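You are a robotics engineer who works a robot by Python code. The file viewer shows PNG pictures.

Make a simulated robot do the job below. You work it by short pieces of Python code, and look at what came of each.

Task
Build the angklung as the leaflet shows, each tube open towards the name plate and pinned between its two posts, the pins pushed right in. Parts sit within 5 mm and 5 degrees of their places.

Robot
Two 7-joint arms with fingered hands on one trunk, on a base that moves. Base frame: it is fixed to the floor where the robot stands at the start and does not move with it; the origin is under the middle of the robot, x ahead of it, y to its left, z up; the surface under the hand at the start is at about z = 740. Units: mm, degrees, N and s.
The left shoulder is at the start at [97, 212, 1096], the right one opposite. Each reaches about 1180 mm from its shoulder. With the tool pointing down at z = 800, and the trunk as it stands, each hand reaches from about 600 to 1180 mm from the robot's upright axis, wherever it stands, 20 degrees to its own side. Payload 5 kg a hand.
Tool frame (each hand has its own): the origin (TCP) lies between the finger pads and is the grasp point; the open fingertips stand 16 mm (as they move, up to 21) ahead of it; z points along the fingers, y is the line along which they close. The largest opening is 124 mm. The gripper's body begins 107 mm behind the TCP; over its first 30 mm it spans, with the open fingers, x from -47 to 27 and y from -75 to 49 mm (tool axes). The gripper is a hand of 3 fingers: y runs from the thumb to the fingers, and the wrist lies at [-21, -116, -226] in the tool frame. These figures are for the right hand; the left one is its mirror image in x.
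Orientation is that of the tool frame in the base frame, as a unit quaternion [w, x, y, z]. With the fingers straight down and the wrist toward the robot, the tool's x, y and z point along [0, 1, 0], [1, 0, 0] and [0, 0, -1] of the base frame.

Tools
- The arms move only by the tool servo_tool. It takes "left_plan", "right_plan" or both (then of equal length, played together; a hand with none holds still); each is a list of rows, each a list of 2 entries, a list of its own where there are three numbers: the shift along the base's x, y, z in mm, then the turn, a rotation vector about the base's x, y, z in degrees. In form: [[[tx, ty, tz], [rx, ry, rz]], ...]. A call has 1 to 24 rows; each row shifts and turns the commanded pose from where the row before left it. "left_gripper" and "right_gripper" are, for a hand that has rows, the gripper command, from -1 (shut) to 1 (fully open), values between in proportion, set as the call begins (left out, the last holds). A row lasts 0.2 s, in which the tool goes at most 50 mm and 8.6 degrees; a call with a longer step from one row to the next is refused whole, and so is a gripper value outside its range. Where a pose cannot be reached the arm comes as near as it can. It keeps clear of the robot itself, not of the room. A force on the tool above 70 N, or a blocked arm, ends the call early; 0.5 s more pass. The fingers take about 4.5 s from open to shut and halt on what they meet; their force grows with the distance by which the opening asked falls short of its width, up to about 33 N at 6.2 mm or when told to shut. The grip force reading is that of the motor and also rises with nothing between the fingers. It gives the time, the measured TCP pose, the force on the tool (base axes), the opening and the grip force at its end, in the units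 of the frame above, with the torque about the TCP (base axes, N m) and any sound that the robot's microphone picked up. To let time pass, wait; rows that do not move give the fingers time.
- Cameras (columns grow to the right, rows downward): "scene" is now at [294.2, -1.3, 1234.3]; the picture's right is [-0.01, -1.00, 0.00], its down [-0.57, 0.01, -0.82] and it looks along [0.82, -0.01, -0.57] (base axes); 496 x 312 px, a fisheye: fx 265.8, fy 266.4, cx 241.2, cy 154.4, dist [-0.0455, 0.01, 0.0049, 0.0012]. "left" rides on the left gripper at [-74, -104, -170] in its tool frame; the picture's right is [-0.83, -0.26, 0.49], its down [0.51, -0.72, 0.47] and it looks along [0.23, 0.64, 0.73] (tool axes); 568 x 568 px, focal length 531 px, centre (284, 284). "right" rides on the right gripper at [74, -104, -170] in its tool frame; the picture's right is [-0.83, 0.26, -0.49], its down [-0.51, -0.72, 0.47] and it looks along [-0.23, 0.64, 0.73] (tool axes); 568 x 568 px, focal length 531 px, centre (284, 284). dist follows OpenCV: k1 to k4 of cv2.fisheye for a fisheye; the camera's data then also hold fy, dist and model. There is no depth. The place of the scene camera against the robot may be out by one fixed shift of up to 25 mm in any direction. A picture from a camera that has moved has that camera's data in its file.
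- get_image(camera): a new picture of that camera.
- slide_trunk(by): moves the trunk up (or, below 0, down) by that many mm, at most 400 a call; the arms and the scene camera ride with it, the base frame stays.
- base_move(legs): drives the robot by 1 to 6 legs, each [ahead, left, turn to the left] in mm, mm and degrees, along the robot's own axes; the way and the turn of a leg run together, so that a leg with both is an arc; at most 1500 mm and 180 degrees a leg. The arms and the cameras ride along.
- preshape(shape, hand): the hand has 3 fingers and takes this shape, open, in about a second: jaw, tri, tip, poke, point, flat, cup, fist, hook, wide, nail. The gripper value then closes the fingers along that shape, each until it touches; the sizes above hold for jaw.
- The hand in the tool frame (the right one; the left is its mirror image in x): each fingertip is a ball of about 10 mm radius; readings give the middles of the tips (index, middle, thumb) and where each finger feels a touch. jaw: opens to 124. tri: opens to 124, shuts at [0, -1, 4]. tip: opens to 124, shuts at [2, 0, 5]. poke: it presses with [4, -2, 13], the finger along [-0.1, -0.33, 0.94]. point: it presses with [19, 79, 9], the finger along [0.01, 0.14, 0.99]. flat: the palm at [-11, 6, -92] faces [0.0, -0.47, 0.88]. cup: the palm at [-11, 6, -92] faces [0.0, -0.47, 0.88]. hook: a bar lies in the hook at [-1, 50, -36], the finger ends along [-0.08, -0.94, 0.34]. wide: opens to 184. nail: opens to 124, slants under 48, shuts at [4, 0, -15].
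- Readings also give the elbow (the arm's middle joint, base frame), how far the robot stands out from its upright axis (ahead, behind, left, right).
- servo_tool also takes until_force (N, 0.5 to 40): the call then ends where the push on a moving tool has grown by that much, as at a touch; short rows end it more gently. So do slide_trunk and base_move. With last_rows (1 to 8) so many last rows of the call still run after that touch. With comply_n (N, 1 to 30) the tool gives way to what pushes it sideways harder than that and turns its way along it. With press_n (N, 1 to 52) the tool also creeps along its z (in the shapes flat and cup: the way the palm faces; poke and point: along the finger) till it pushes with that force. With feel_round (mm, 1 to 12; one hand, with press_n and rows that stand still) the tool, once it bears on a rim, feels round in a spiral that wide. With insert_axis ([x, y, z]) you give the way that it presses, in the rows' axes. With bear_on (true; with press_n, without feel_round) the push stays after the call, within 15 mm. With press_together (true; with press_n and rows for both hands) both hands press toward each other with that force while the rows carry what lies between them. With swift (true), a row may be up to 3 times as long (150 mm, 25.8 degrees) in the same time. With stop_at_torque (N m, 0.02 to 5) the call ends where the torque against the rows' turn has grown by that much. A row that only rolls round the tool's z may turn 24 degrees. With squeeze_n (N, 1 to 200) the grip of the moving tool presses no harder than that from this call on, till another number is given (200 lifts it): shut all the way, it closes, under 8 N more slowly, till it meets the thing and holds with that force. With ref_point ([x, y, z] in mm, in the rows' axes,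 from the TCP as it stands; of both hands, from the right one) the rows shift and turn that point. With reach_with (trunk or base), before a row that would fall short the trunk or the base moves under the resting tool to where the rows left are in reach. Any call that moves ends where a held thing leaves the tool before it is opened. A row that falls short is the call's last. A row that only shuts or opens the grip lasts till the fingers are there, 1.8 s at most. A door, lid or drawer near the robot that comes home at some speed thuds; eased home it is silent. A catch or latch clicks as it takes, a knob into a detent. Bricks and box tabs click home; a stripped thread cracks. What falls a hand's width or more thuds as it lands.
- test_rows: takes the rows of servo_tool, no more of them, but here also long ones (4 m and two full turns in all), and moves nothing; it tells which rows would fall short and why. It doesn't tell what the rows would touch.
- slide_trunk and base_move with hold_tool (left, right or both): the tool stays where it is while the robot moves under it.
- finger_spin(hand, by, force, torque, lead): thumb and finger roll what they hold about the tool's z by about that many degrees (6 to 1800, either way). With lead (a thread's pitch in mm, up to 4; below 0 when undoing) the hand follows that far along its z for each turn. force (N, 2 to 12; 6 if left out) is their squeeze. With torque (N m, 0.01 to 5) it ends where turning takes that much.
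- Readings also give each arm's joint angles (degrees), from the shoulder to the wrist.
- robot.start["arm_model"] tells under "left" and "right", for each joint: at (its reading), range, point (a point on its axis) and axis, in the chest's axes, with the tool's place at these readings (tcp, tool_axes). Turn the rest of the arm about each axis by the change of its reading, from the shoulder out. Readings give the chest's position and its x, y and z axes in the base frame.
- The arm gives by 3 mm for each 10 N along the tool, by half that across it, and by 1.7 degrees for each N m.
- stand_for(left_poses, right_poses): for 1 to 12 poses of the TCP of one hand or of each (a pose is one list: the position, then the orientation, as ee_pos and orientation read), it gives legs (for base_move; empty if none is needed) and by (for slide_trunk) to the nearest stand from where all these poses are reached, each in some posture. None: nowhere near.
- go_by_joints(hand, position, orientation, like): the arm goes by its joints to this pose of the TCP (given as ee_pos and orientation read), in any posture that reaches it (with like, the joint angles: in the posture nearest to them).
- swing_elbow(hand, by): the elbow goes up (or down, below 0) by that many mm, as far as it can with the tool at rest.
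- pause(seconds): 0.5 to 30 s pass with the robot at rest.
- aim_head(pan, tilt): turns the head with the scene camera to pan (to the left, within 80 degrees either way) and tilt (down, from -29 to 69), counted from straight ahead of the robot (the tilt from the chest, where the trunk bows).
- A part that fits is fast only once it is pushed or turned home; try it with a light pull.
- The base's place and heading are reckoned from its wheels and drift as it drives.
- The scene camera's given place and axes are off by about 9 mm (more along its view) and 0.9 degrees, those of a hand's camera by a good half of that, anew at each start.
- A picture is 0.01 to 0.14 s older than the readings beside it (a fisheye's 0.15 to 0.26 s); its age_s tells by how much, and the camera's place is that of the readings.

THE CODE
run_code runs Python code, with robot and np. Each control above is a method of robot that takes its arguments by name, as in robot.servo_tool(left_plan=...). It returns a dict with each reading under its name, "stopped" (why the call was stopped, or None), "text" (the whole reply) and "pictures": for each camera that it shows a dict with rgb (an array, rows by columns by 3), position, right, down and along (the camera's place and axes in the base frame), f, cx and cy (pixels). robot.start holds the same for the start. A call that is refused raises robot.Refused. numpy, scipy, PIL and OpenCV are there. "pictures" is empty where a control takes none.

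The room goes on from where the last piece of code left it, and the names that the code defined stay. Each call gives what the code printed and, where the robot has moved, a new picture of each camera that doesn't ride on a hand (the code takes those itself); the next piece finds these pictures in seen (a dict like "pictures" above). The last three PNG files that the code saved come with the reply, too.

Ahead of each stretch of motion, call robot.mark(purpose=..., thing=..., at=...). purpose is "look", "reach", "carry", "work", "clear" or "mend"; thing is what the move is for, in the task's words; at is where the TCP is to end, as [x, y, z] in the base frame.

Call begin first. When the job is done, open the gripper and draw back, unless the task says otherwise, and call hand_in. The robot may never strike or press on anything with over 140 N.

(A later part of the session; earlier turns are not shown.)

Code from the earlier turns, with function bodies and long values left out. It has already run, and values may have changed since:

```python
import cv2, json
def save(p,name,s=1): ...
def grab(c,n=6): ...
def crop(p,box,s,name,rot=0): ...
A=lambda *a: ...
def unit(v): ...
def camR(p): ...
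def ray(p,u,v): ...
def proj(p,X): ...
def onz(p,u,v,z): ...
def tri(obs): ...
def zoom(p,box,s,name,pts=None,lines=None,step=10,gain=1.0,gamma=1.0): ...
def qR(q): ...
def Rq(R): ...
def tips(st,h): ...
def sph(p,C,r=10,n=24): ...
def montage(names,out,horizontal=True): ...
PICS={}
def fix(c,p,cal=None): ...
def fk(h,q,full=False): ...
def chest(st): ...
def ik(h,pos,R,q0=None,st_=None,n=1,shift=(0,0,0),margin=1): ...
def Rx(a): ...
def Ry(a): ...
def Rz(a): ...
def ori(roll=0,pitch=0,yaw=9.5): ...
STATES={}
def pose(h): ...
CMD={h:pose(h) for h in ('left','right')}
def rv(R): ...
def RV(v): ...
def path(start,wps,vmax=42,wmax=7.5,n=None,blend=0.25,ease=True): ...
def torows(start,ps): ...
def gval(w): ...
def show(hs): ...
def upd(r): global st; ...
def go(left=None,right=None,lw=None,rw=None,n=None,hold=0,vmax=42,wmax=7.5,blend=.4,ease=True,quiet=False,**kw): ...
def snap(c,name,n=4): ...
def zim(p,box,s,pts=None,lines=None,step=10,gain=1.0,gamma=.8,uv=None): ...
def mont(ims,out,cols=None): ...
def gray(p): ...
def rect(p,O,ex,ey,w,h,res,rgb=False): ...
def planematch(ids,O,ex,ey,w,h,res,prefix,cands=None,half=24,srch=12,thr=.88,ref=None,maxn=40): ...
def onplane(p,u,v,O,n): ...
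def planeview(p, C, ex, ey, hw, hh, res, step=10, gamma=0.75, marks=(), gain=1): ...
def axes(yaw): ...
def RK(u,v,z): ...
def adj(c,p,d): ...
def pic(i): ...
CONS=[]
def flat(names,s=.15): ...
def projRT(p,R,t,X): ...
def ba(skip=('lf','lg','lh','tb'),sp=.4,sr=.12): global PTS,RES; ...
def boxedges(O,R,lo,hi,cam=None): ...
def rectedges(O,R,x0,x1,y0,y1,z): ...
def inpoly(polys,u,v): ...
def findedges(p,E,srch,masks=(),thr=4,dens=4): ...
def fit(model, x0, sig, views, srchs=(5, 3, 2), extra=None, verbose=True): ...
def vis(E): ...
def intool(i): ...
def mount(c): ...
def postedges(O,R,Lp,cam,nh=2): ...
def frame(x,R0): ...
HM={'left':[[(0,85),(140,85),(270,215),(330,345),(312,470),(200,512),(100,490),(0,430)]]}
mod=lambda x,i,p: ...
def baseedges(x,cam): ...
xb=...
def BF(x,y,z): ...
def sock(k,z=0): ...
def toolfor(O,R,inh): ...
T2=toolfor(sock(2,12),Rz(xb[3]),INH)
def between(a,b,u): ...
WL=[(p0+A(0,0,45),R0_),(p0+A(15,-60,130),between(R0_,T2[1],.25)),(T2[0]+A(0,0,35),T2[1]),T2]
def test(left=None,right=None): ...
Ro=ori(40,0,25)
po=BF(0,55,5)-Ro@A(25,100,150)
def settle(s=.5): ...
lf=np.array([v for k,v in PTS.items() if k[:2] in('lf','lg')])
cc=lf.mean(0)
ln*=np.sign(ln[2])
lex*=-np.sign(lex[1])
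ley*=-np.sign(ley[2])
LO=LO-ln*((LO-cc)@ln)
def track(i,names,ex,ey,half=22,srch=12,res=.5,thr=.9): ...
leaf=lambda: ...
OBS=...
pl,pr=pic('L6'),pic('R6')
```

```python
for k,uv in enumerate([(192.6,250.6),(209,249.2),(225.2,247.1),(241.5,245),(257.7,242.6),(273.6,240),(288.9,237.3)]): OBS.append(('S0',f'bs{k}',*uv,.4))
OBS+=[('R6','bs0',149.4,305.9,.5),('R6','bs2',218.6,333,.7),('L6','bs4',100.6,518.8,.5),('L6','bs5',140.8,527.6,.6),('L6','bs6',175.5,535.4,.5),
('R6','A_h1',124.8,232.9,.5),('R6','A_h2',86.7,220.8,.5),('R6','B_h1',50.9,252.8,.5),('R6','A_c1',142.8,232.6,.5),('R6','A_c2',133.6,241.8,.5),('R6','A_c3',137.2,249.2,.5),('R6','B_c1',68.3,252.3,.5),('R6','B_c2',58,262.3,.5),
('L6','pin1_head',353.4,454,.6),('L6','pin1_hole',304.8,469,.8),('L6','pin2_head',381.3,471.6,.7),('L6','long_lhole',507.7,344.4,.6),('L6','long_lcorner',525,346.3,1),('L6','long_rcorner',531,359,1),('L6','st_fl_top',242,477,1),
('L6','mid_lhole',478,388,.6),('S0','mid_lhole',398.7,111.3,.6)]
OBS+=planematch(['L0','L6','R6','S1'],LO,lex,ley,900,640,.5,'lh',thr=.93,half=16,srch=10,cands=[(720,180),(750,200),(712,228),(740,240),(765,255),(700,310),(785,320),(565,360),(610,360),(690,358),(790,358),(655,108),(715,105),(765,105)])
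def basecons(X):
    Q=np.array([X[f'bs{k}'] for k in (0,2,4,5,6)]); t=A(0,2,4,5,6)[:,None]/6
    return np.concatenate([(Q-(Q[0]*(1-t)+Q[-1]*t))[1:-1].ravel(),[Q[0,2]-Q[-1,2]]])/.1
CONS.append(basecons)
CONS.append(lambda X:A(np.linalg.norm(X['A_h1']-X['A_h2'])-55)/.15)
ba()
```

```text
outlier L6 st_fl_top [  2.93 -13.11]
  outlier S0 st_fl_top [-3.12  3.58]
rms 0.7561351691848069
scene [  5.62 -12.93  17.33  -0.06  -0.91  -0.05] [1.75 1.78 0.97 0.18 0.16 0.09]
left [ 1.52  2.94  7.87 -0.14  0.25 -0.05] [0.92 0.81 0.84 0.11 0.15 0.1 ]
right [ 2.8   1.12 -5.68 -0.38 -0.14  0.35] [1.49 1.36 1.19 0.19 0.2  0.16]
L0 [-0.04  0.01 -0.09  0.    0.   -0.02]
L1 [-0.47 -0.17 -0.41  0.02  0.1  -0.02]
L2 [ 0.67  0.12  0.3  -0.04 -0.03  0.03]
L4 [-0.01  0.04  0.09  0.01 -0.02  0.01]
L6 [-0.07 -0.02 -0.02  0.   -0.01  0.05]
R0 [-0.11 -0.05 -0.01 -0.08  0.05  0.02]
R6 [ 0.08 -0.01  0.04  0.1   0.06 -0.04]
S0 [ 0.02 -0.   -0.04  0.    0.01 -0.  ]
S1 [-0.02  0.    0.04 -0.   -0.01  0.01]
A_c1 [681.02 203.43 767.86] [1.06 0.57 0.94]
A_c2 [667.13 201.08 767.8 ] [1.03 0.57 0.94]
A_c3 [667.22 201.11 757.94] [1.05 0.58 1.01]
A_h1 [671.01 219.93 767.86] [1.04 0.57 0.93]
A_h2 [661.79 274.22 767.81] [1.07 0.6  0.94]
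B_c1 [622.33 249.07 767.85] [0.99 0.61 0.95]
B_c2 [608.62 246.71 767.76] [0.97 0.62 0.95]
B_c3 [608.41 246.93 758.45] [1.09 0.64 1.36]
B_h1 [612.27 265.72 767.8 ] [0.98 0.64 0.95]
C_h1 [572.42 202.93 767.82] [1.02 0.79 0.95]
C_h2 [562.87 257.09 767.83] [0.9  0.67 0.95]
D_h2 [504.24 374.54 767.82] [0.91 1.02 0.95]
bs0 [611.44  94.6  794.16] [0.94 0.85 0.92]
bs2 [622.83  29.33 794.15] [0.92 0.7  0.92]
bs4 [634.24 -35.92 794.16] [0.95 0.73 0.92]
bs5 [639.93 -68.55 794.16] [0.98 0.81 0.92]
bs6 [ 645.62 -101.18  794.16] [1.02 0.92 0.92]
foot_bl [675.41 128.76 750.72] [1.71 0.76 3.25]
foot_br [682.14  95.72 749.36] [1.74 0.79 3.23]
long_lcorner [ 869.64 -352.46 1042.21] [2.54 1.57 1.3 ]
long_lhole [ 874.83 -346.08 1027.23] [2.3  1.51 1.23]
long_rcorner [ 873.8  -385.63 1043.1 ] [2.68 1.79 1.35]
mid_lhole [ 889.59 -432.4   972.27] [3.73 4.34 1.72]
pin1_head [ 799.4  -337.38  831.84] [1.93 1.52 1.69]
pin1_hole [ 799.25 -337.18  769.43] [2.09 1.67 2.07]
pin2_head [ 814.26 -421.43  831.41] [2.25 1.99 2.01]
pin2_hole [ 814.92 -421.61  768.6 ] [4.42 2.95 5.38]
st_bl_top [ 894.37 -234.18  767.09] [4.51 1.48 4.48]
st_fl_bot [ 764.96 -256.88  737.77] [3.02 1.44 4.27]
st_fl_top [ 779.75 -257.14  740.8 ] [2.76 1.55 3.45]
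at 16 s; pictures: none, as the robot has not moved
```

```python
OBS=[o for o in OBS if not(o[0]=='L6' and o[1]=='st_fl_top')]
ba(skip=('l','A','B','C','D','foot'))
def topedges(x,cam,skip=()):
    O=np.array(x[:3]); R=Rz(x[3]); hl,hw,hh,fl,fw,sp,sx,sy,tx,t1,t2,t3=x[4:16]
    E=rectedges(O,R,-hw,hw,-hl,hl,0)
    for k in range(4):
        if f'p{k+1}' not in skip: E+=rectedges(O,R,-sx,sx,(1.5-k)*sp-sy,(1.5-k)*sp+sy,0)
    for k,t in enumerate((t1,t2,t3)):
        if f't{k+1}' not in skip: E+=rectedges(O,R,-tx,tx,(1-k)*sp-t,(1-k)*sp+t,0)
    return E
def shift(E,t): return [(a+t,b+t,v) for a,b,v in E]
pl,pr=pic('L6'),pic('R6')
xb0=[*(PTS['bs0']+PTS['bs6'])/2,9.9,124,24,44,70,36,66.2,7.5,5.5,4,14,12.5,11]
V=[(pl,HM['left'],.7),(pr,HM['right'],.7)]
x=fit(lambda x,i,p:shift(topedges(x,p['position']),x[16+3*i:19+3*i]),xb0+[0]*6,[1,1,.5,.5,2,2,1,1,1,.5,1,1,1,2,2,2]+[.3]*6,V,(4,3,2))
xb=x[:16]
mont([zim(pr,(85,265,245,425),5.5,lines=vis(shift(topedges(xb,None),x[19:22]))),zim(pl,(0,430,210,568),4.2,lines=vis(shift(topedges(xb,None),x[16:19])))],'a.png')
def inhand(i,Lp,O0,R0,nh=2,srchs=(12,7,4,2),sig=(3,6,1,1.5,1.5,4)):
    c=PICS[i][0]; pt=intool(i); T=[np.array(t) for t in STATES[i].get(c+'_touch',[]) if t]
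    mod=lambda x,k,p: postedges(*frame(x,R0),Lp,p['position'],nh)
    def ex(x):
        O,R=frame(x,R0); return np.array([(abs((R.T@(t-O))[0])-7.3)/.6 for t in T])
    x=fit(mod,[*O0,0,0,0],sig,[(pt,HM[c],.7)],srchs,extra=ex)
    return frame(x,R0),zim(pt,(0,220,568,568),1.6,step=40,lines=vis(mod(x,0,pt)))
RL0=np.array([[0,1,0],[0,0,-1],[-1,0,0.]]).T
INH,im=inhand('L6',309,(142,13,5),Rz(5)@RL0); im.save('b.png')
def joint(ids,O0,R0,edges,skip=(),srchs=(5,3,2),sig=(3,3,3,1.5,1.5,3),masks=None,bs=(.3,.3,.1,.1),focus=None,hw=45,s=7,out='c.png'):
    V=[(pic(i),HM.get(PICS[i][0],[])+(masks or {}).get(i,[]),.7) for i in ids]
    def mod(x,i,p):
        b=np.array(xb); b[:4]+=x[6:10]
        return shift(edges(*frame(x,R0),p['position'])+topedges(b,None,skip),x[10+3*i:13+3*i])
    x=fit(mod,[*O0,0,0,0]+[0]*(4+3*len(ids)),list(sig)+list(bs)+[.6]*(3*len(ids)),V,srchs)
    O,R=frame(x,R0); Rb=Rz(xb[3]+x[9]); Ob=Rb.T@(O-xb[:3]-x[6:9]); print('in base frame',Ob,'rot',rv(Rb.T@R))
    ims=[]
    for i,(p,_,_) in enumerate(V):
        u,v=proj(p,O if focus is None else focus); k=1 if p.get('model')!='fisheye' else .5
        ims.append(zim(p,(u-hw*k,v-hw*k,u+hw*k,v+hw*k),s/k,lines=vis(mod(x,i,p))))
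    mont(ims,out)
    return BF(*Ob),Rz(xb[3])@Rb.T@R
p_,R_=pose('left'); O0,R0=p_+R_@INH[0],R_@INH[1]; print('kin',Rz(xb[3]).T@(O0-xb[:3]),rv(Rz(xb[3]).T@R0))
PO=joint(['L6','R6','S6'],O0,R0,lambda O,R,c:postedges(O,R,309,c))
```

```text
rms 0.3397123881645094
scene [  5.63 -12.58  17.06  -0.02  -0.9   -0.06] [1.74 1.78 0.97 0.18 0.16 0.09]
left [ 1.79  2.7   7.69 -0.18  0.22 -0.07] [0.92 0.81 0.84 0.11 0.15 0.1 ]
right [ 2.88  1.15 -5.93 -0.37 -0.16  0.46] [1.5  1.36 1.19 0.18 0.2  0.16]
L0 [-0.01 -0.   -0.1  -0.   -0.   -0.03]
L1 [-0.47 -0.17 -0.42  0.02  0.11 -0.03]
L2 [ 0.62  0.15  0.31 -0.04 -0.03  0.02]
L4 [-0.01  0.05  0.09  0.01 -0.03  0.01]
L6 [-0.08 -0.01  0.03  0.    0.02  0.05]
R0 [-0.08 -0.01 -0.01 -0.02  0.02 -0.  ]
R6 [ 0.07 -0.05  0.02  0.05  0.04 -0.01]
S0 [ 0.03 -0.01 -0.03 -0.    0.   -0.  ]
S1 [-0.02  0.    0.03  0.   -0.    0.  ]
bs0 [611.36  94.51 794.22] [0.94 0.86 0.92]
bs2 [622.71  29.23 794.22] [0.92 0.7  0.92]
bs4 [634.08 -36.03 794.22] [0.95 0.73 0.92]
bs5 [639.76 -68.67 794.22] [0.98 0.81 0.92]
bs6 [ 645.43 -101.31  794.22] [1.02 0.92 0.92]
mid_lhole [ 889.99 -433.19  972.14] [3.74 4.35 1.72]
pin1_head [ 799.08 -337.05  832.13] [1.92 1.49 1.69]
pin1_hole [ 798.86 -336.68  769.91] [2.07 1.64 2.05]
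pin2_head [ 813.84 -421.01  831.69] [2.24 1.96 2.  ]
pin2_hole [ 813.59 -420.46  770.41] [4.39 2.9  5.36]
st_bl_top [ 893.83 -233.86  768.4 ] [4.52 1.46 4.49]
st_fl_bot [ 764.46 -256.28  739.28] [2.98 1.4  4.17]
st_fl_top [ 765.79 -255.95  768.  ] [2.93 1.34 3.9 ]
fit [628.13  -3.31 794.63   9.73 124.63  23.86  44.    70.    36.    66.03   7.22   5.12   4.41  13.35  12.01  10.12   0.16  -0.08   0.05  -0.25   0.09   0.04] 
 sd [0.42 0.31 0.42 0.07 0.31 0.07 1.   1.   1.   0.18 0.1  0.11 0.1  0.53 0.31 0.27 0.38 0.32 0.29 0.41 0.33 0.29] [(104, 0.1), (99, 0.1)]
fit [142.04  12.88  11.35   5.63  -1.61   0.6 ] 
 sd [0.07 0.1  0.15 0.42 0.17 0.11] [(106, 0.1)]
kin [-10.34  29.17  13.77] [-1.62  3.62 -4.04]
fit [613.9   23.33 807.51  -0.16  -0.19   0.29  -0.13   0.02   0.    -0.01  -0.01   0.45   0.64  -0.1    0.04   0.01  -0.54  -0.34  -0.32] 
 sd [0.31 0.29 0.22 0.04 0.03 0.33 0.29 0.27 0.1  0.05 0.3  0.31 0.22 0.32 0.39 0.37 0.56 0.3  0.58] [(210, 0.13), (210, 0.12), (226, 0.28)]
in base frame [-9.41 28.61 12.88] rot [-1.82  3.44 -3.75]
at 16 s; pictures: a.png, b.png, c.png
```

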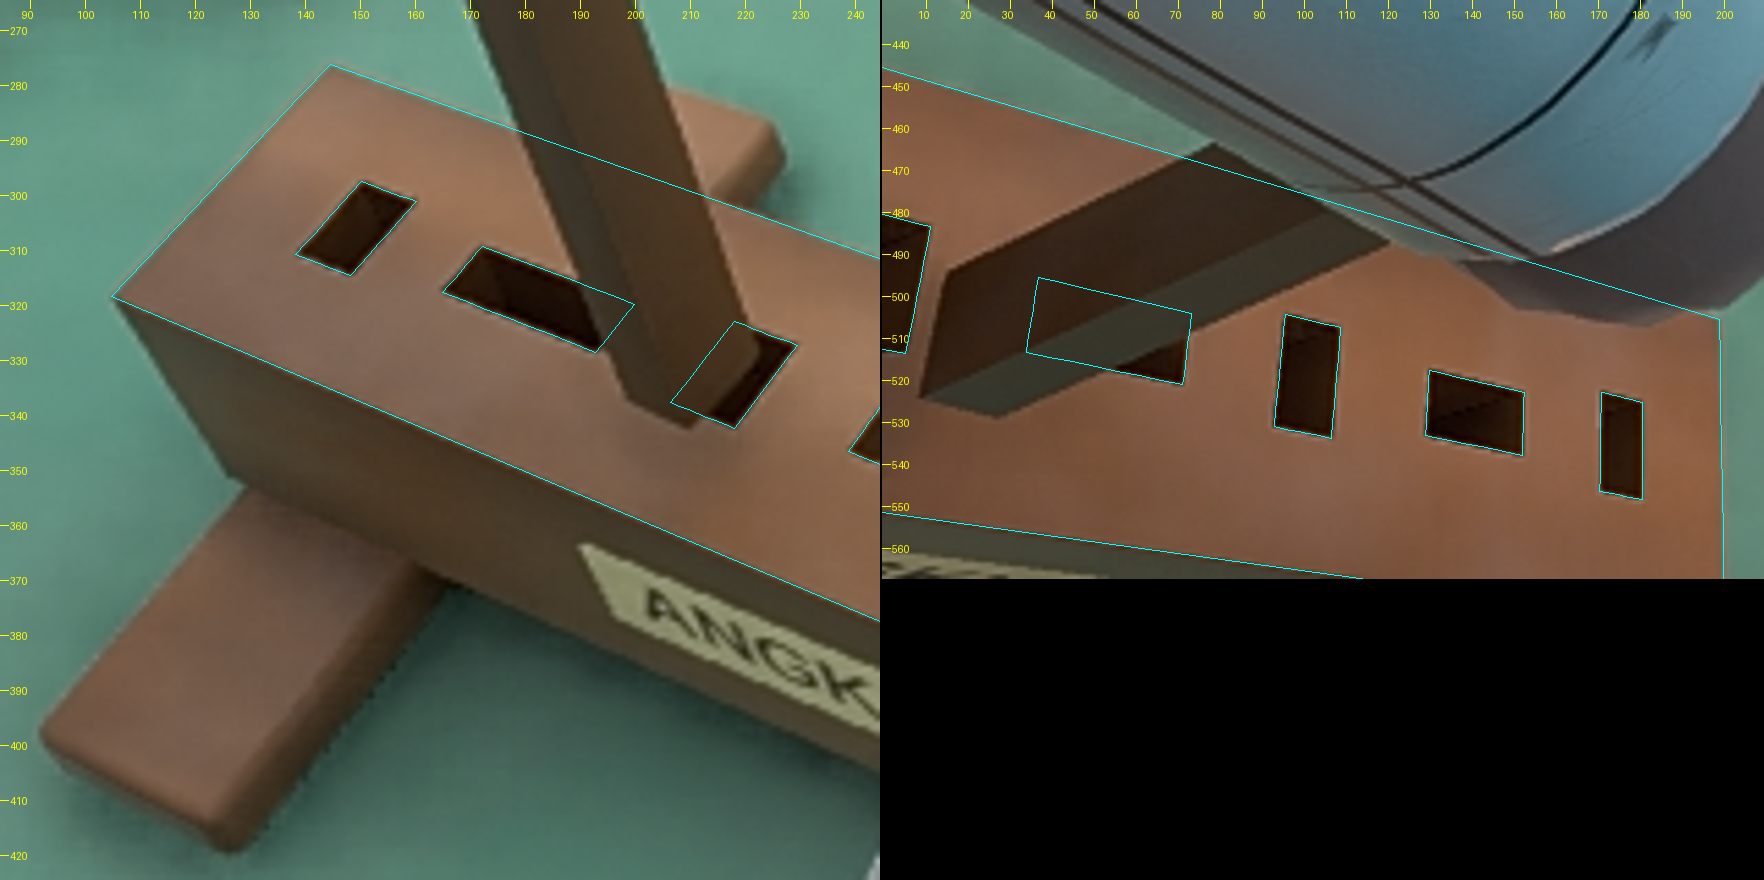

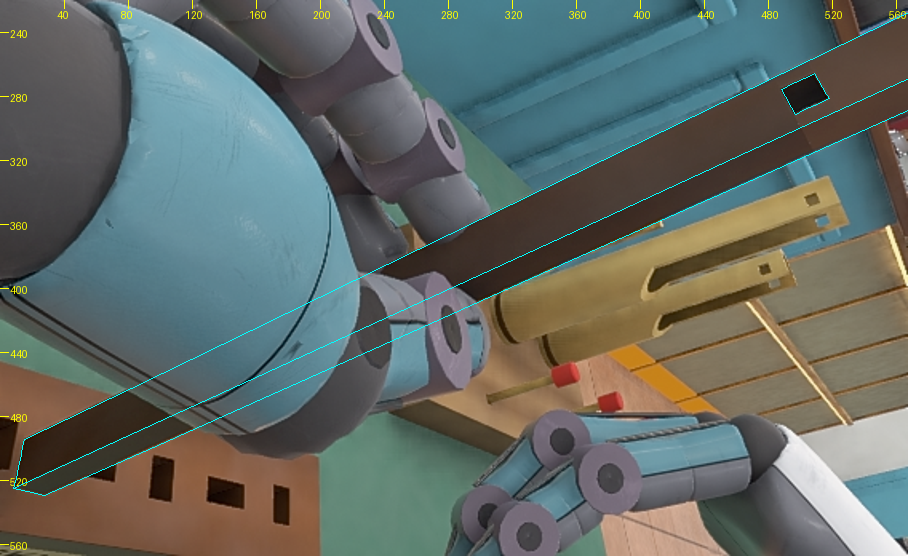

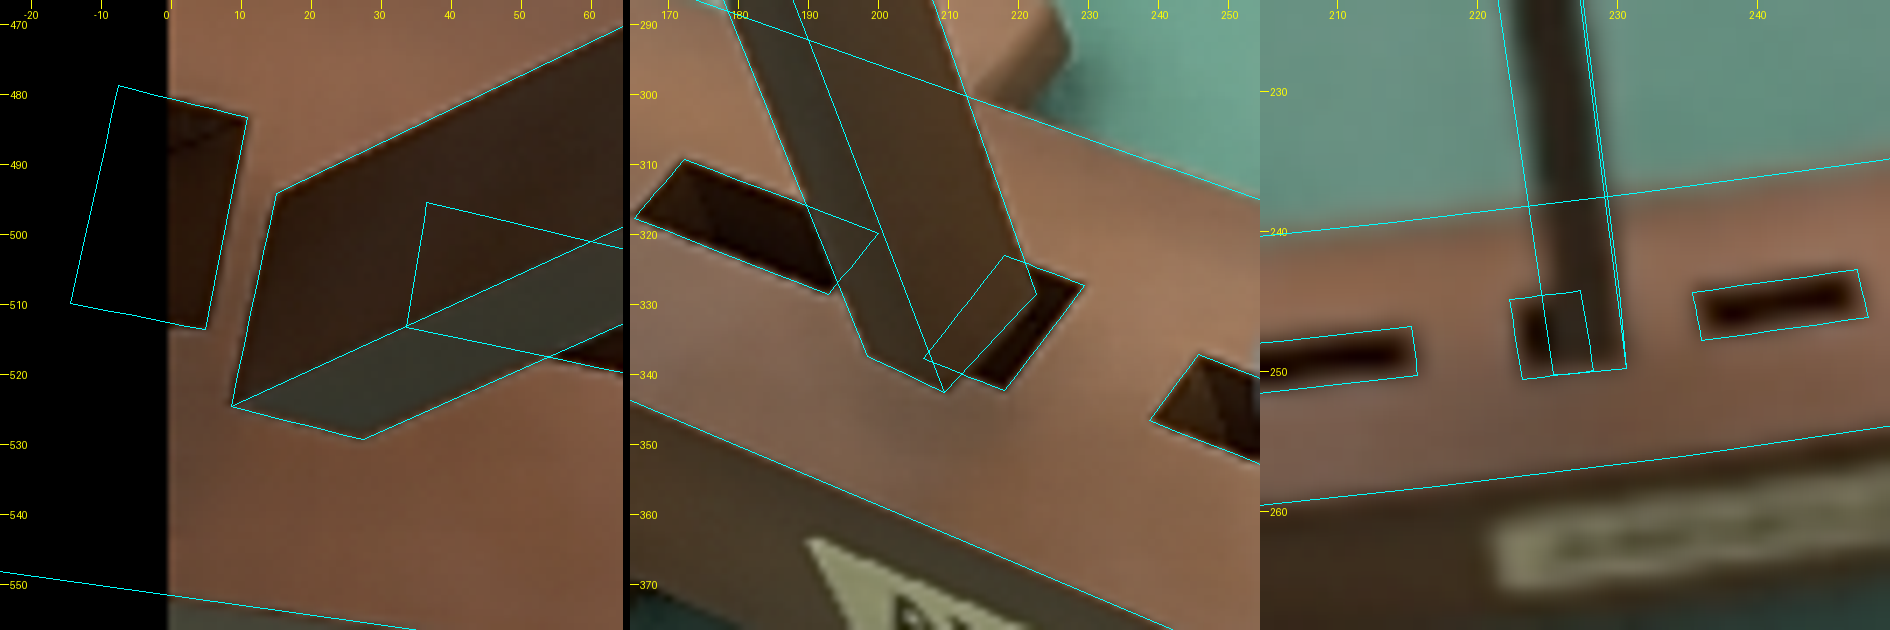

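```python
def corr(h,cur,des):
    # commanded pose that takes the held part from its measured pose to the wanted one
    dR=des[1]@cur[1].T; p,R=pose(h)
    return CMD[h][0]+(des[0]+dR@(p-cur[0])-p),dR@CMD[h][1]
NS=[6]
def snaps(cs=('left','right','scene')):
    NS[0]+=1; ids=[]
    for c in cs: i=c[0].upper()+str(NS[0]); snap(c,i); ids.append(i)
    return ids
des=(sock(2,2.5),Rz(xb[3])); T=corr('left',PO,des)
robot.mark(purpose='carry',thing='long post',at=T[0].tolist())
r=go(left=[T],n=5)
ids=snaps()
PO=joint(ids,*des,lambda O,R,c:postedges(O,R,309,c),skip=['p2'])
```

```text
t 17.1 stopped None chest [79.8, 0.6, 1107.6] base [-3.9, -0.4, -0.1]
left [622.1  35.1 940.2] dpos [-0.85  0.82  2.41] drot [-0.02 -0.11 -0.08] F [0.6, 0.0, 1.8] M [0.01, -0.04, 0.04] w 7.2 gf 12.2
  tips [[-8.9, 12.8, 4.9], [16.1, 15.5, 5.4], [1.8, -16.1, 4.3]] q [53.6, 52.6, -34.7, 139.6, 11.1, -33.1, 136.4] elb [215.3, 580.3, 813.9]
   left_touch [[-7.6, 5.5, 5.4], [15.7, 8.0, 4.3], [0.1, -7.8, 4.0]]
   left joints allow a turn about the tool's z of [360.0, -160.0]
fit [621.09  26.83 796.75  -0.79   0.47  -0.27  -0.18   0.05  -0.02  -0.17  -2.68   1.78  -0.66  -0.19   0.15  -0.44  -0.38  -1.51  -0.11] 
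 sd [0.4  0.31 0.22 0.03 0.03 0.32 0.39 0.29 0.1  0.06 0.41 0.33 0.22 0.41 0.49 0.49 0.53 0.34 0.48] [(219, 0.18), (226, 0.15), (210, 0.33)]
in base frame [-1.77 30.82  2.14] rot [-0.7   0.6  -0.09]
at 17 s; pictures: scene, c.png
```

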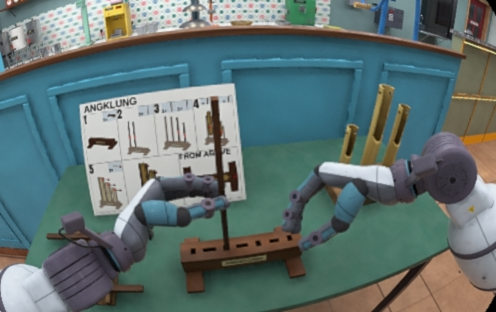

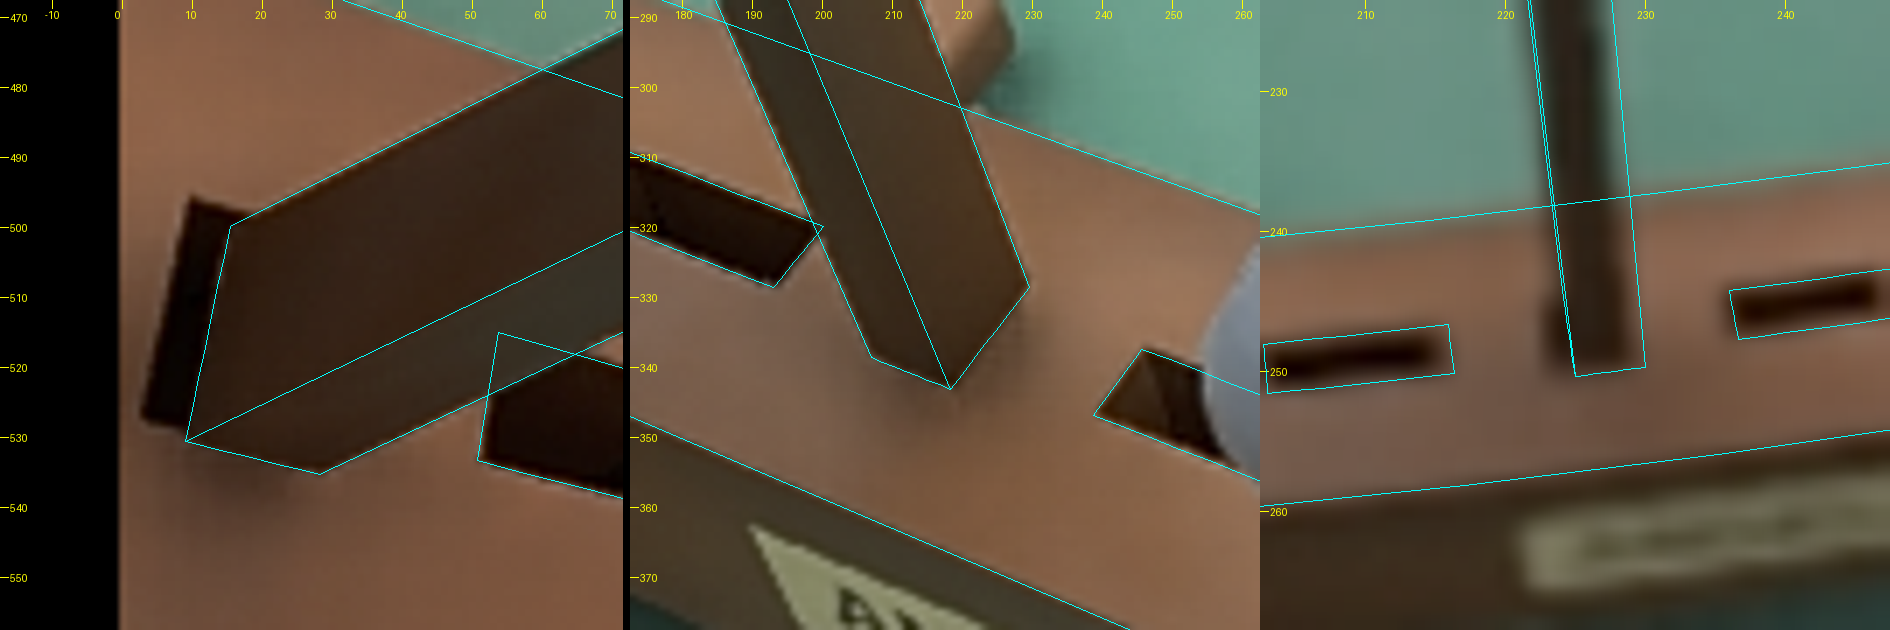

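```python
import inspect
def joint(ids,O0,R0,edges,skip=(),srchs=(5,3,2),sig=(3,3,3,1.5,1.5,3),masks=None,bs=(.3,.3,.1,.1),focus=None,hw=45,s=7,out='c.png',static=None):
    V=[(pic(i),HM.get(PICS[i][0],[])+(masks or {}).get(i,[]),.7) for i in ids]
    def mod(x,i,p):
        b=np.array(xb); b[:4]+=x[6:10]
        return shift(edges(*frame(x,R0),p['position'])+topedges(b,None,skip)+(shift(static(p['position']),x[6:9]) if static else []),x[10+3*i:13+3*i])
    x=fit(mod,[*O0,0,0,0]+[0]*(4+3*len(ids)),list(sig)+list(bs)+[1.0]*(3*len(ids)),V,srchs,verbose=False)
    O,R=frame(x,R0); Rb=Rz(xb[3]+x[9]); Ob=Rb.T@(O-xb[:3]-x[6:9]); print('in base frame',Ob,'rot',rv(Rb.T@R),'view shifts',x[10:])
    ims=[]
    for i,(p,_,_) in enumerate(V):
        u,v=proj(p,O if focus is None else focus); k=1 if p.get('model')!='fisheye' else .5
        ims.append(zim(p,(u-hw*k,v-hw*k,u+hw*k,v+hw*k),s/k,lines=vis(mod(x,i,p))))
    mont(ims,out)
    return BF(*Ob),Rz(xb[3])@Rb.T@R
des=(sock(2,1.2),Rz(xb[3])); T=corr('left',PO,des)
r=go(left=[T],n=2,hold=1)
ids=snaps()
PO=joint(ids,*des,lambda O,R,c:postedges(O,R,309,c),skip=['p2'])
INH,im=inhand(ids[0],309,*INH,srchs=(5,3,2))
```

```text
t 17.8 stopped None chest [79.6, 0.5, 1107.7] base [-3.9, -0.4, -0.1]
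left [622.   34.7 939.1] dpos [-1.14 -0.06  2.15] drot [-0.14 -0.35 -0.22] F [-0.7, 0.1, 4.7] M [-0.01, 0.0, -0.01] w 6.9 gf 11.9
  tips [[-8.9, 12.8, 4.9], [16.1, 15.5, 5.4], [0.5, -16.2, 3.3]] q [53.8, 52.7, -35.0, 139.4, 10.9, -32.9, 135.8] elb [219.1, 580.3, 813.2]
   left_touch [[-8.4, 6.1, 5.4], [15.2, 7.4, 5.3], [0.4, -7.1, 3.8]]
   left joints allow a turn about the tool's z of [360.0, -100.0]
in base frame [-1.87 30.62  2.1 ] rot [-0.19  0.77  0.7 ] view shifts [ 0.06  1.43  0.19  0.56  1.4   0.01 -0.81 -0.49 -0.16]
fit [141.17  13.63   9.69  -0.49   0.02   0.09] 
 sd [0.09 0.25 0.17 1.05 0.32 0.18] [(53, 0.53)]
at 18 s; pictures: scene, c.png
```

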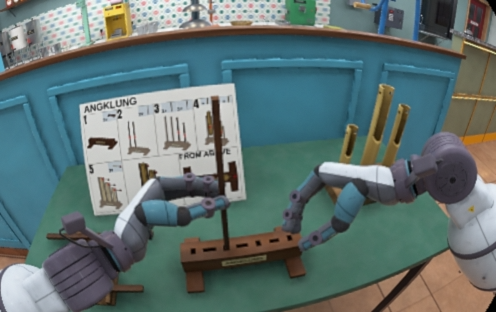

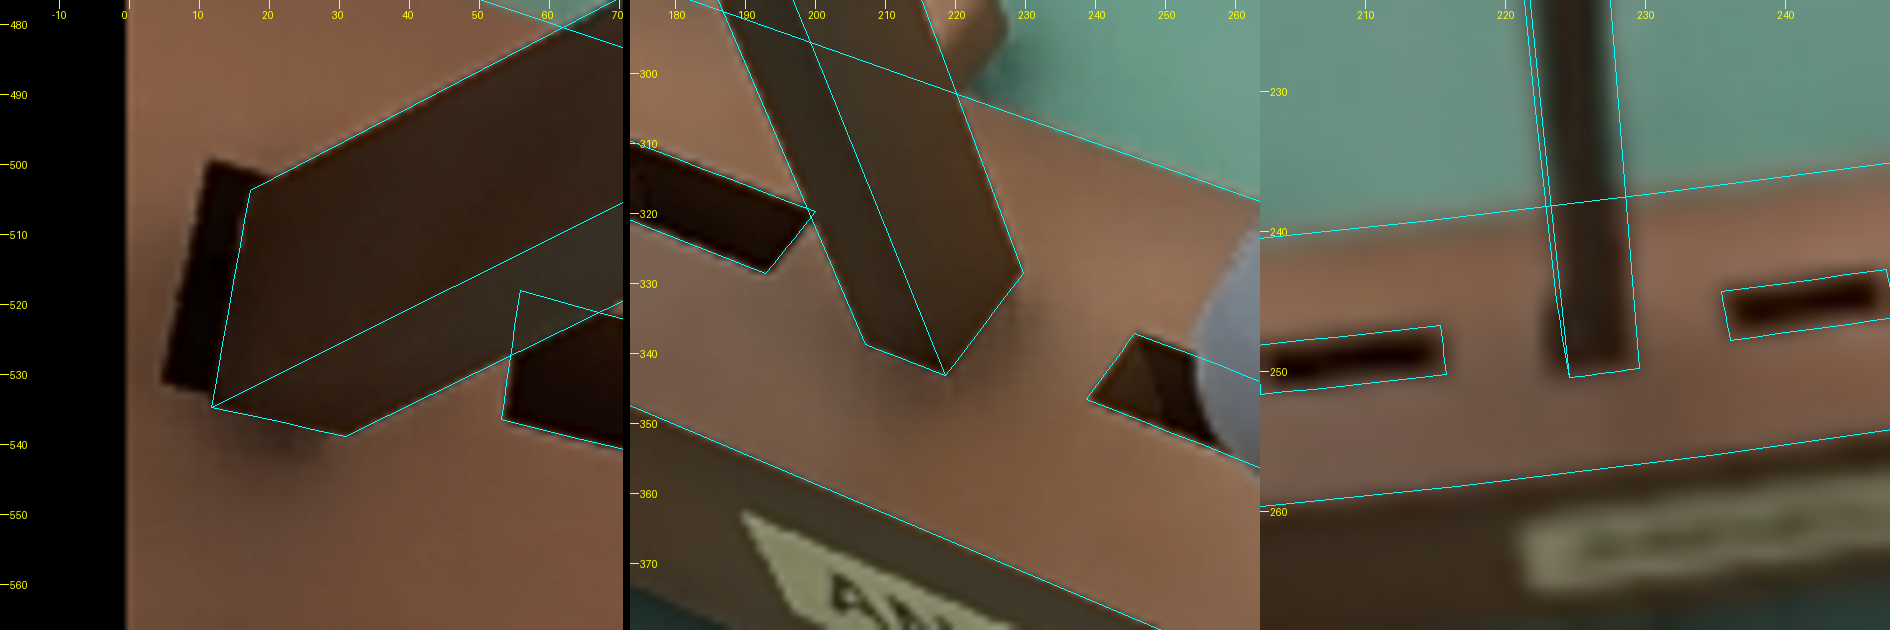

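```python
mont([zim(pic(ids[1]),(0,315,50,365),14),zim(pic('L0'),(410,410,470,460),14)],'a.png')
```

```text
at 18 s; pictures: a.png
```

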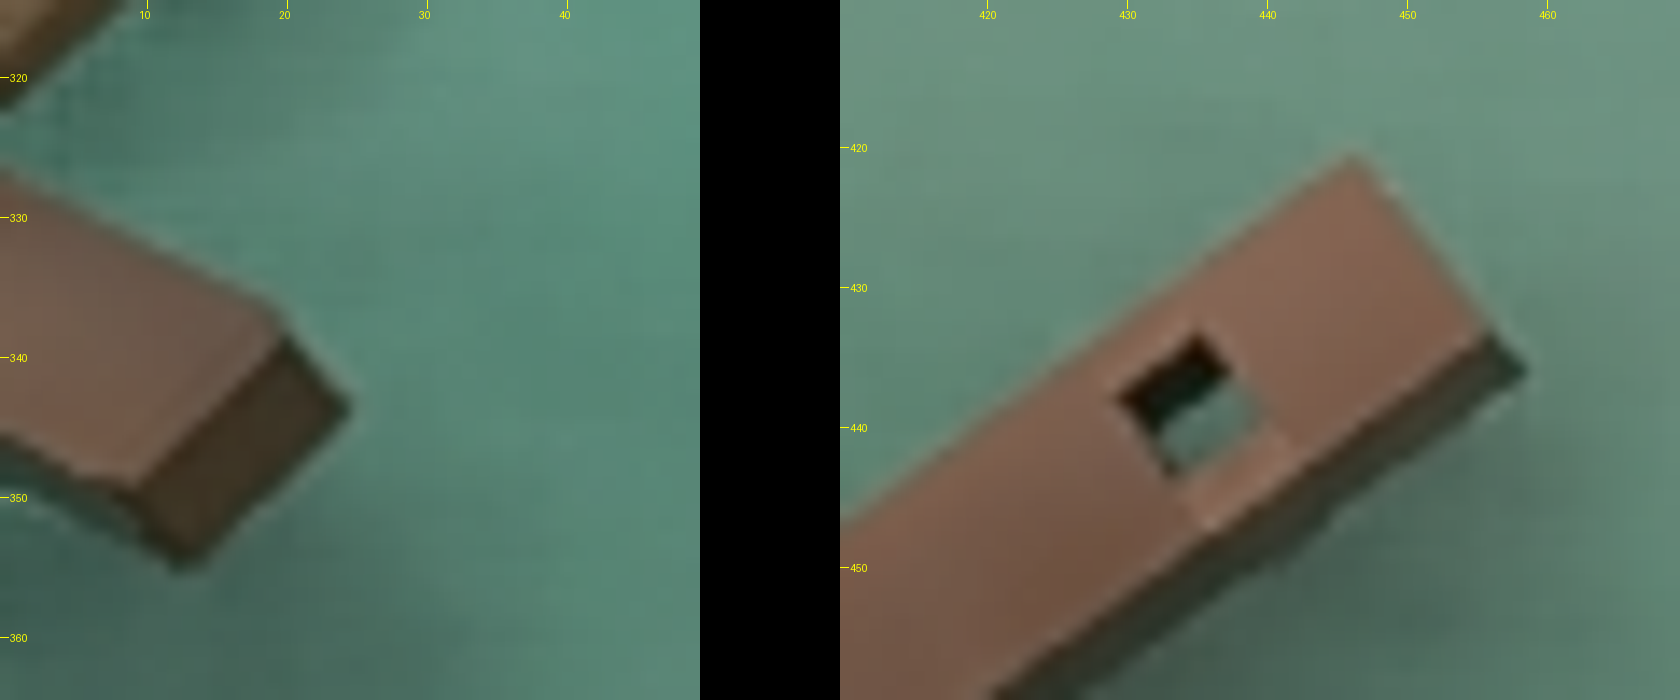

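```python
Rb=Rz(xb[3])
T=(CMD['left'][0]+Rb@A(0,1.2,3),CMD['left'][1])
r=go(left=[T],n=2,hold=1)
ids=snaps()
PO=joint(ids,sock(2,4),Rb,lambda O,R,c:postedges(O,R,309,c),skip=['p2'])
```

```text
t 18.6 stopped None chest [80.0, 0.5, 1107.9] base [-3.9, -0.4, -0.1]
left [621.2  35.6 941.3] dpos [-1.74 -0.34  1.35] drot [-0.06 -0.11 -0.33] F [-0.5, 0.2, 0.1] M [0.04, -0.01, 0.01] w 6.8 gf 11.8
  tips [[-8.9, 12.8, 4.9], [16.1, 15.5, 5.4], [0.8, -16.1, 3.7]] q [54.5, 53.4, -35.5, 139.6, 10.5, -32.9, 136.8] elb [220.9, 583.3, 818.2]
   left_touch [[-7.8, 6.5, 5.2], [16.8, 7.8, 5.5], [0.2, -8.0, 3.8]]
   left joints allow a turn about the tool's z of [360.0, -100.0]
in base frame [-1.98 33.92  2.3 ] rot [0.35 1.16 0.37] view shifts [-1.59  1.74  2.69  0.72  1.39 -0.05 -0.65 -1.13 -0.23]
at 19 s; pictures: scene, c.png
```

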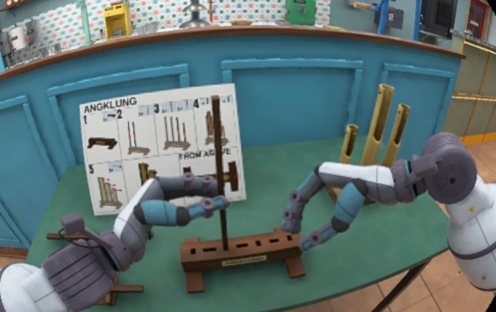

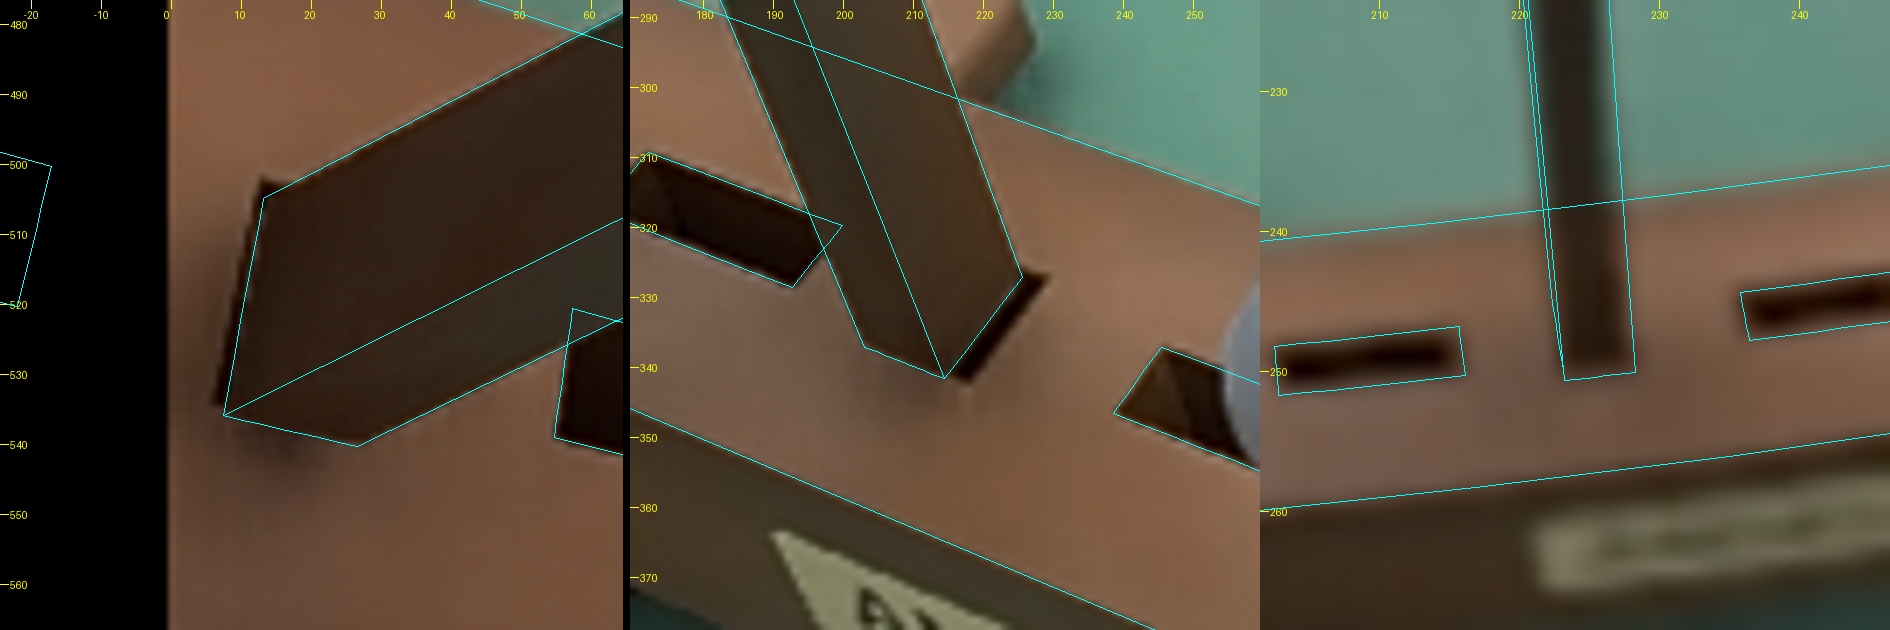

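```python
p,R=CMD['left']; d=sock(2,2.6)-PO[0]
robot.mark(purpose='carry',thing='long post',at=(p+d+A(0,0,-10)).tolist())
r=go(left=[(p+d,R),(p+d+A(0,0,-8),R)],n=7,blend=.1,until_force=4)
ids=snaps()
PO=joint(ids,sock(2,-2),Rb,lambda O,R,c:postedges(O,R,309,c),skip=['p2'],srchs=(8,5,3,2))
```

```text
t 20.3 stopped None chest [80.0, 0.5, 1107.9] base [-3.9, -0.4, -0.1]
left [624.   38.4 935. ] dpos [-1.04  3.02  2.75] drot [-0.06 -0.11 -0.33] F [-0.1, 0.0, -1.0] M [-0.01, -0.01, 0.01] w 6.8 gf 11.5
  tips [[-8.9, 12.8, 4.9], [16.1, 15.5, 5.4], [0.8, -16.1, 3.7]] q [53.6, 53.2, -35.4, 139.0, 10.1, -32.0, 136.6] elb [216.7, 582.5, 816.4]
   left_touch [[-7.6, 5.4, 4.7], [16.4, 7.9, 4.5], [0.4, -8.1, 3.4]]
   left joints allow a turn about the tool's z of [360.0, -160.0]
in base frame [ 0.44 33.4  -1.59] rot [ 0.64 -0.04  0.59] view shifts [ 1.69 -2.43 -0.15  1.03  2.18 -0.84 -0.8   1.19 -0.48]
at 20 s; pictures: scene, c.png
```

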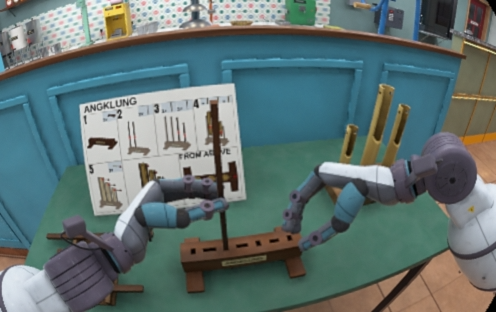

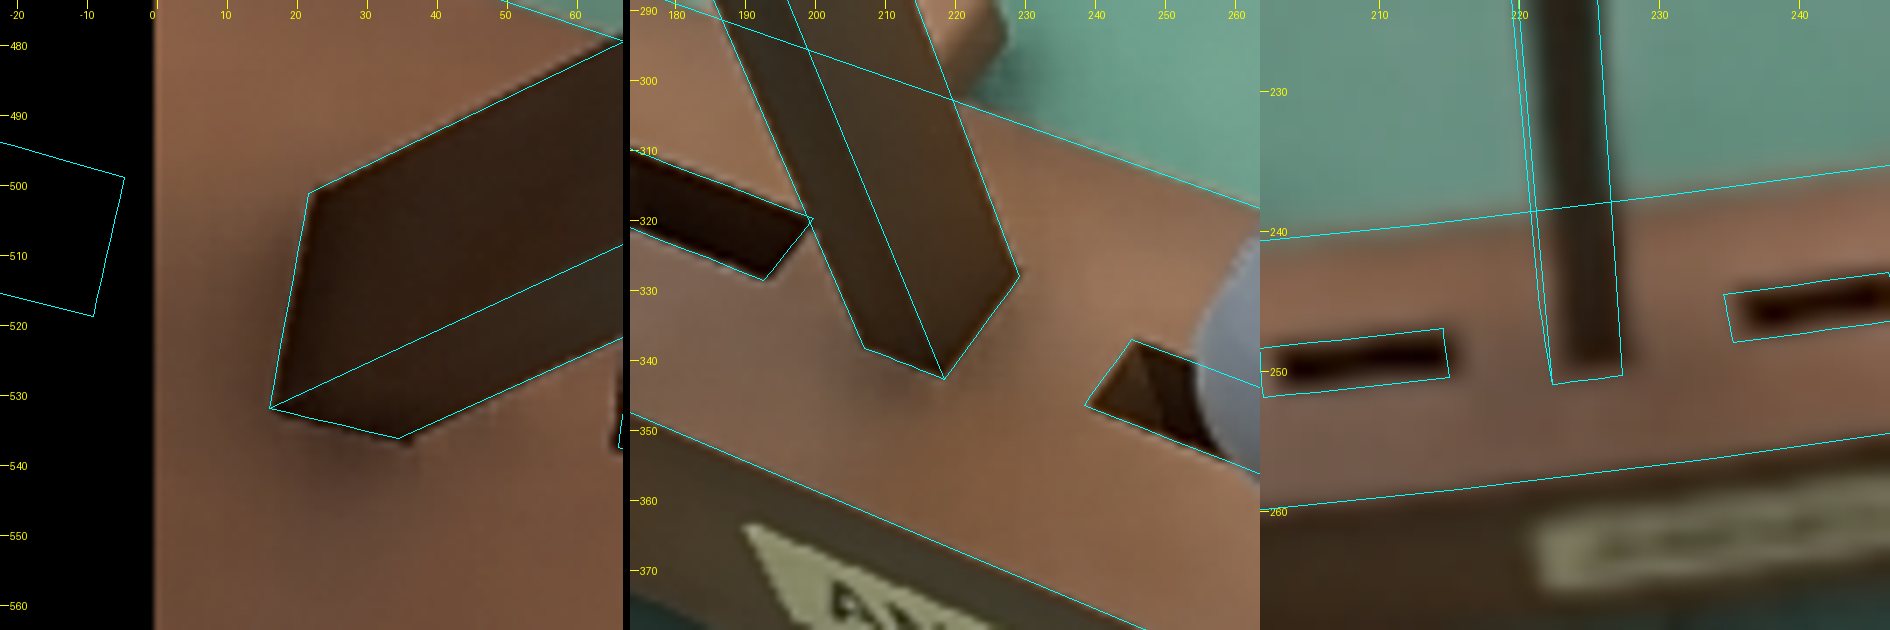

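```python
p,R=CMD['left']
robot.mark(purpose='work',thing='long post',at=(p+A(0,0,-30)).tolist())
r=go(left=[(p+A(0,0,-42),R)],n=12,ease=False,until_force=7)
ids=snaps()
def standing(O,R,Lp,c,nh=2,zb=None):
    # post whose foot is hidden: only edges above the beam
    E=postedges(O,R,Lp,c,nh); out=[]; zb=xb[2]+2
    for a,b,v in E:
        if (a-O)@R[:,2]<1 and (b-O)@R[:,2]<1: out.append((a,b,False))
        elif (a-O)@R[:,2]<1: out.append((a+R[:,2]*45,b,v))
        else: out.append((a,b,v))
    return out
INH,im=inhand(ids[0],309,*INH,srchs=(10,6,3,2)); im.save('b.png')
p_,R_=pose('left'); O0,R0=p_+R_@INH[0],R_@INH[1]; print('kin',Rb.T@(O0-xb[:3]),rv(Rb.T@R0))
PO=joint(ids,O0,R0,lambda O,R,c:standing(O,R,309,c),skip=['p2'],focus=sock(2,20),hw=90,s=3.5)
```

```text
t 23.2 stopped stopped in row 12 (left hand): the force on the tool changed by as much as was asked; the commanded pose now lies on the row's line, as far along as the tool got chest [79.6, 0.4, 1107.9] base [-3.9, -0.4, -0.1]
left [624.7  36.1 900.2] dpos [-0.34  0.72  9.95] drot [-0.06 -0.11 -0.33] F [0.2, 0.0, -1.1] M [0.0, -0.03, -0.05] w 7.4 gf 11.8
  tips [[-8.9, 12.8, 4.9], [16.1, 15.5, 5.4], [-1.1, -15.8, 4.5]] q [49.3, 51.5, -34.8, 136.9, 7.4, -28.8, 135.0] elb [200.5, 569.9, 796.8]
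   left_touch [[-8.9, 6.2, 4.2], [16.1, 8.1, 5.8], [-1.8, -8.1, 3.4]]
   left joints allow a turn about the tool's z of [360.0, -160.0]
   stopped in row 12 (left hand) the force on the tool changed by as much as was asked; the commanded pose now lies on the row's line, as far along as the tool got
fit [139.94   6.74   9.51  -0.03   0.61  -2.36] 
 sd [0.09 0.14 0.34 0.44 0.21 0.13] [(83, 0.11)]
kin [ -1.29  35.82 -34.73] [1.   1.59 0.3 ]
in base frame [ -0.06  33.03 -34.57] rot [ 0.11  0.91 -0.09] view shifts [ 0.03 -0.07  0.56  0.81  2.31 -0.73 -0.43 -0.75 -0.78]
at 23 s; pictures: scene, b.png, c.png
```

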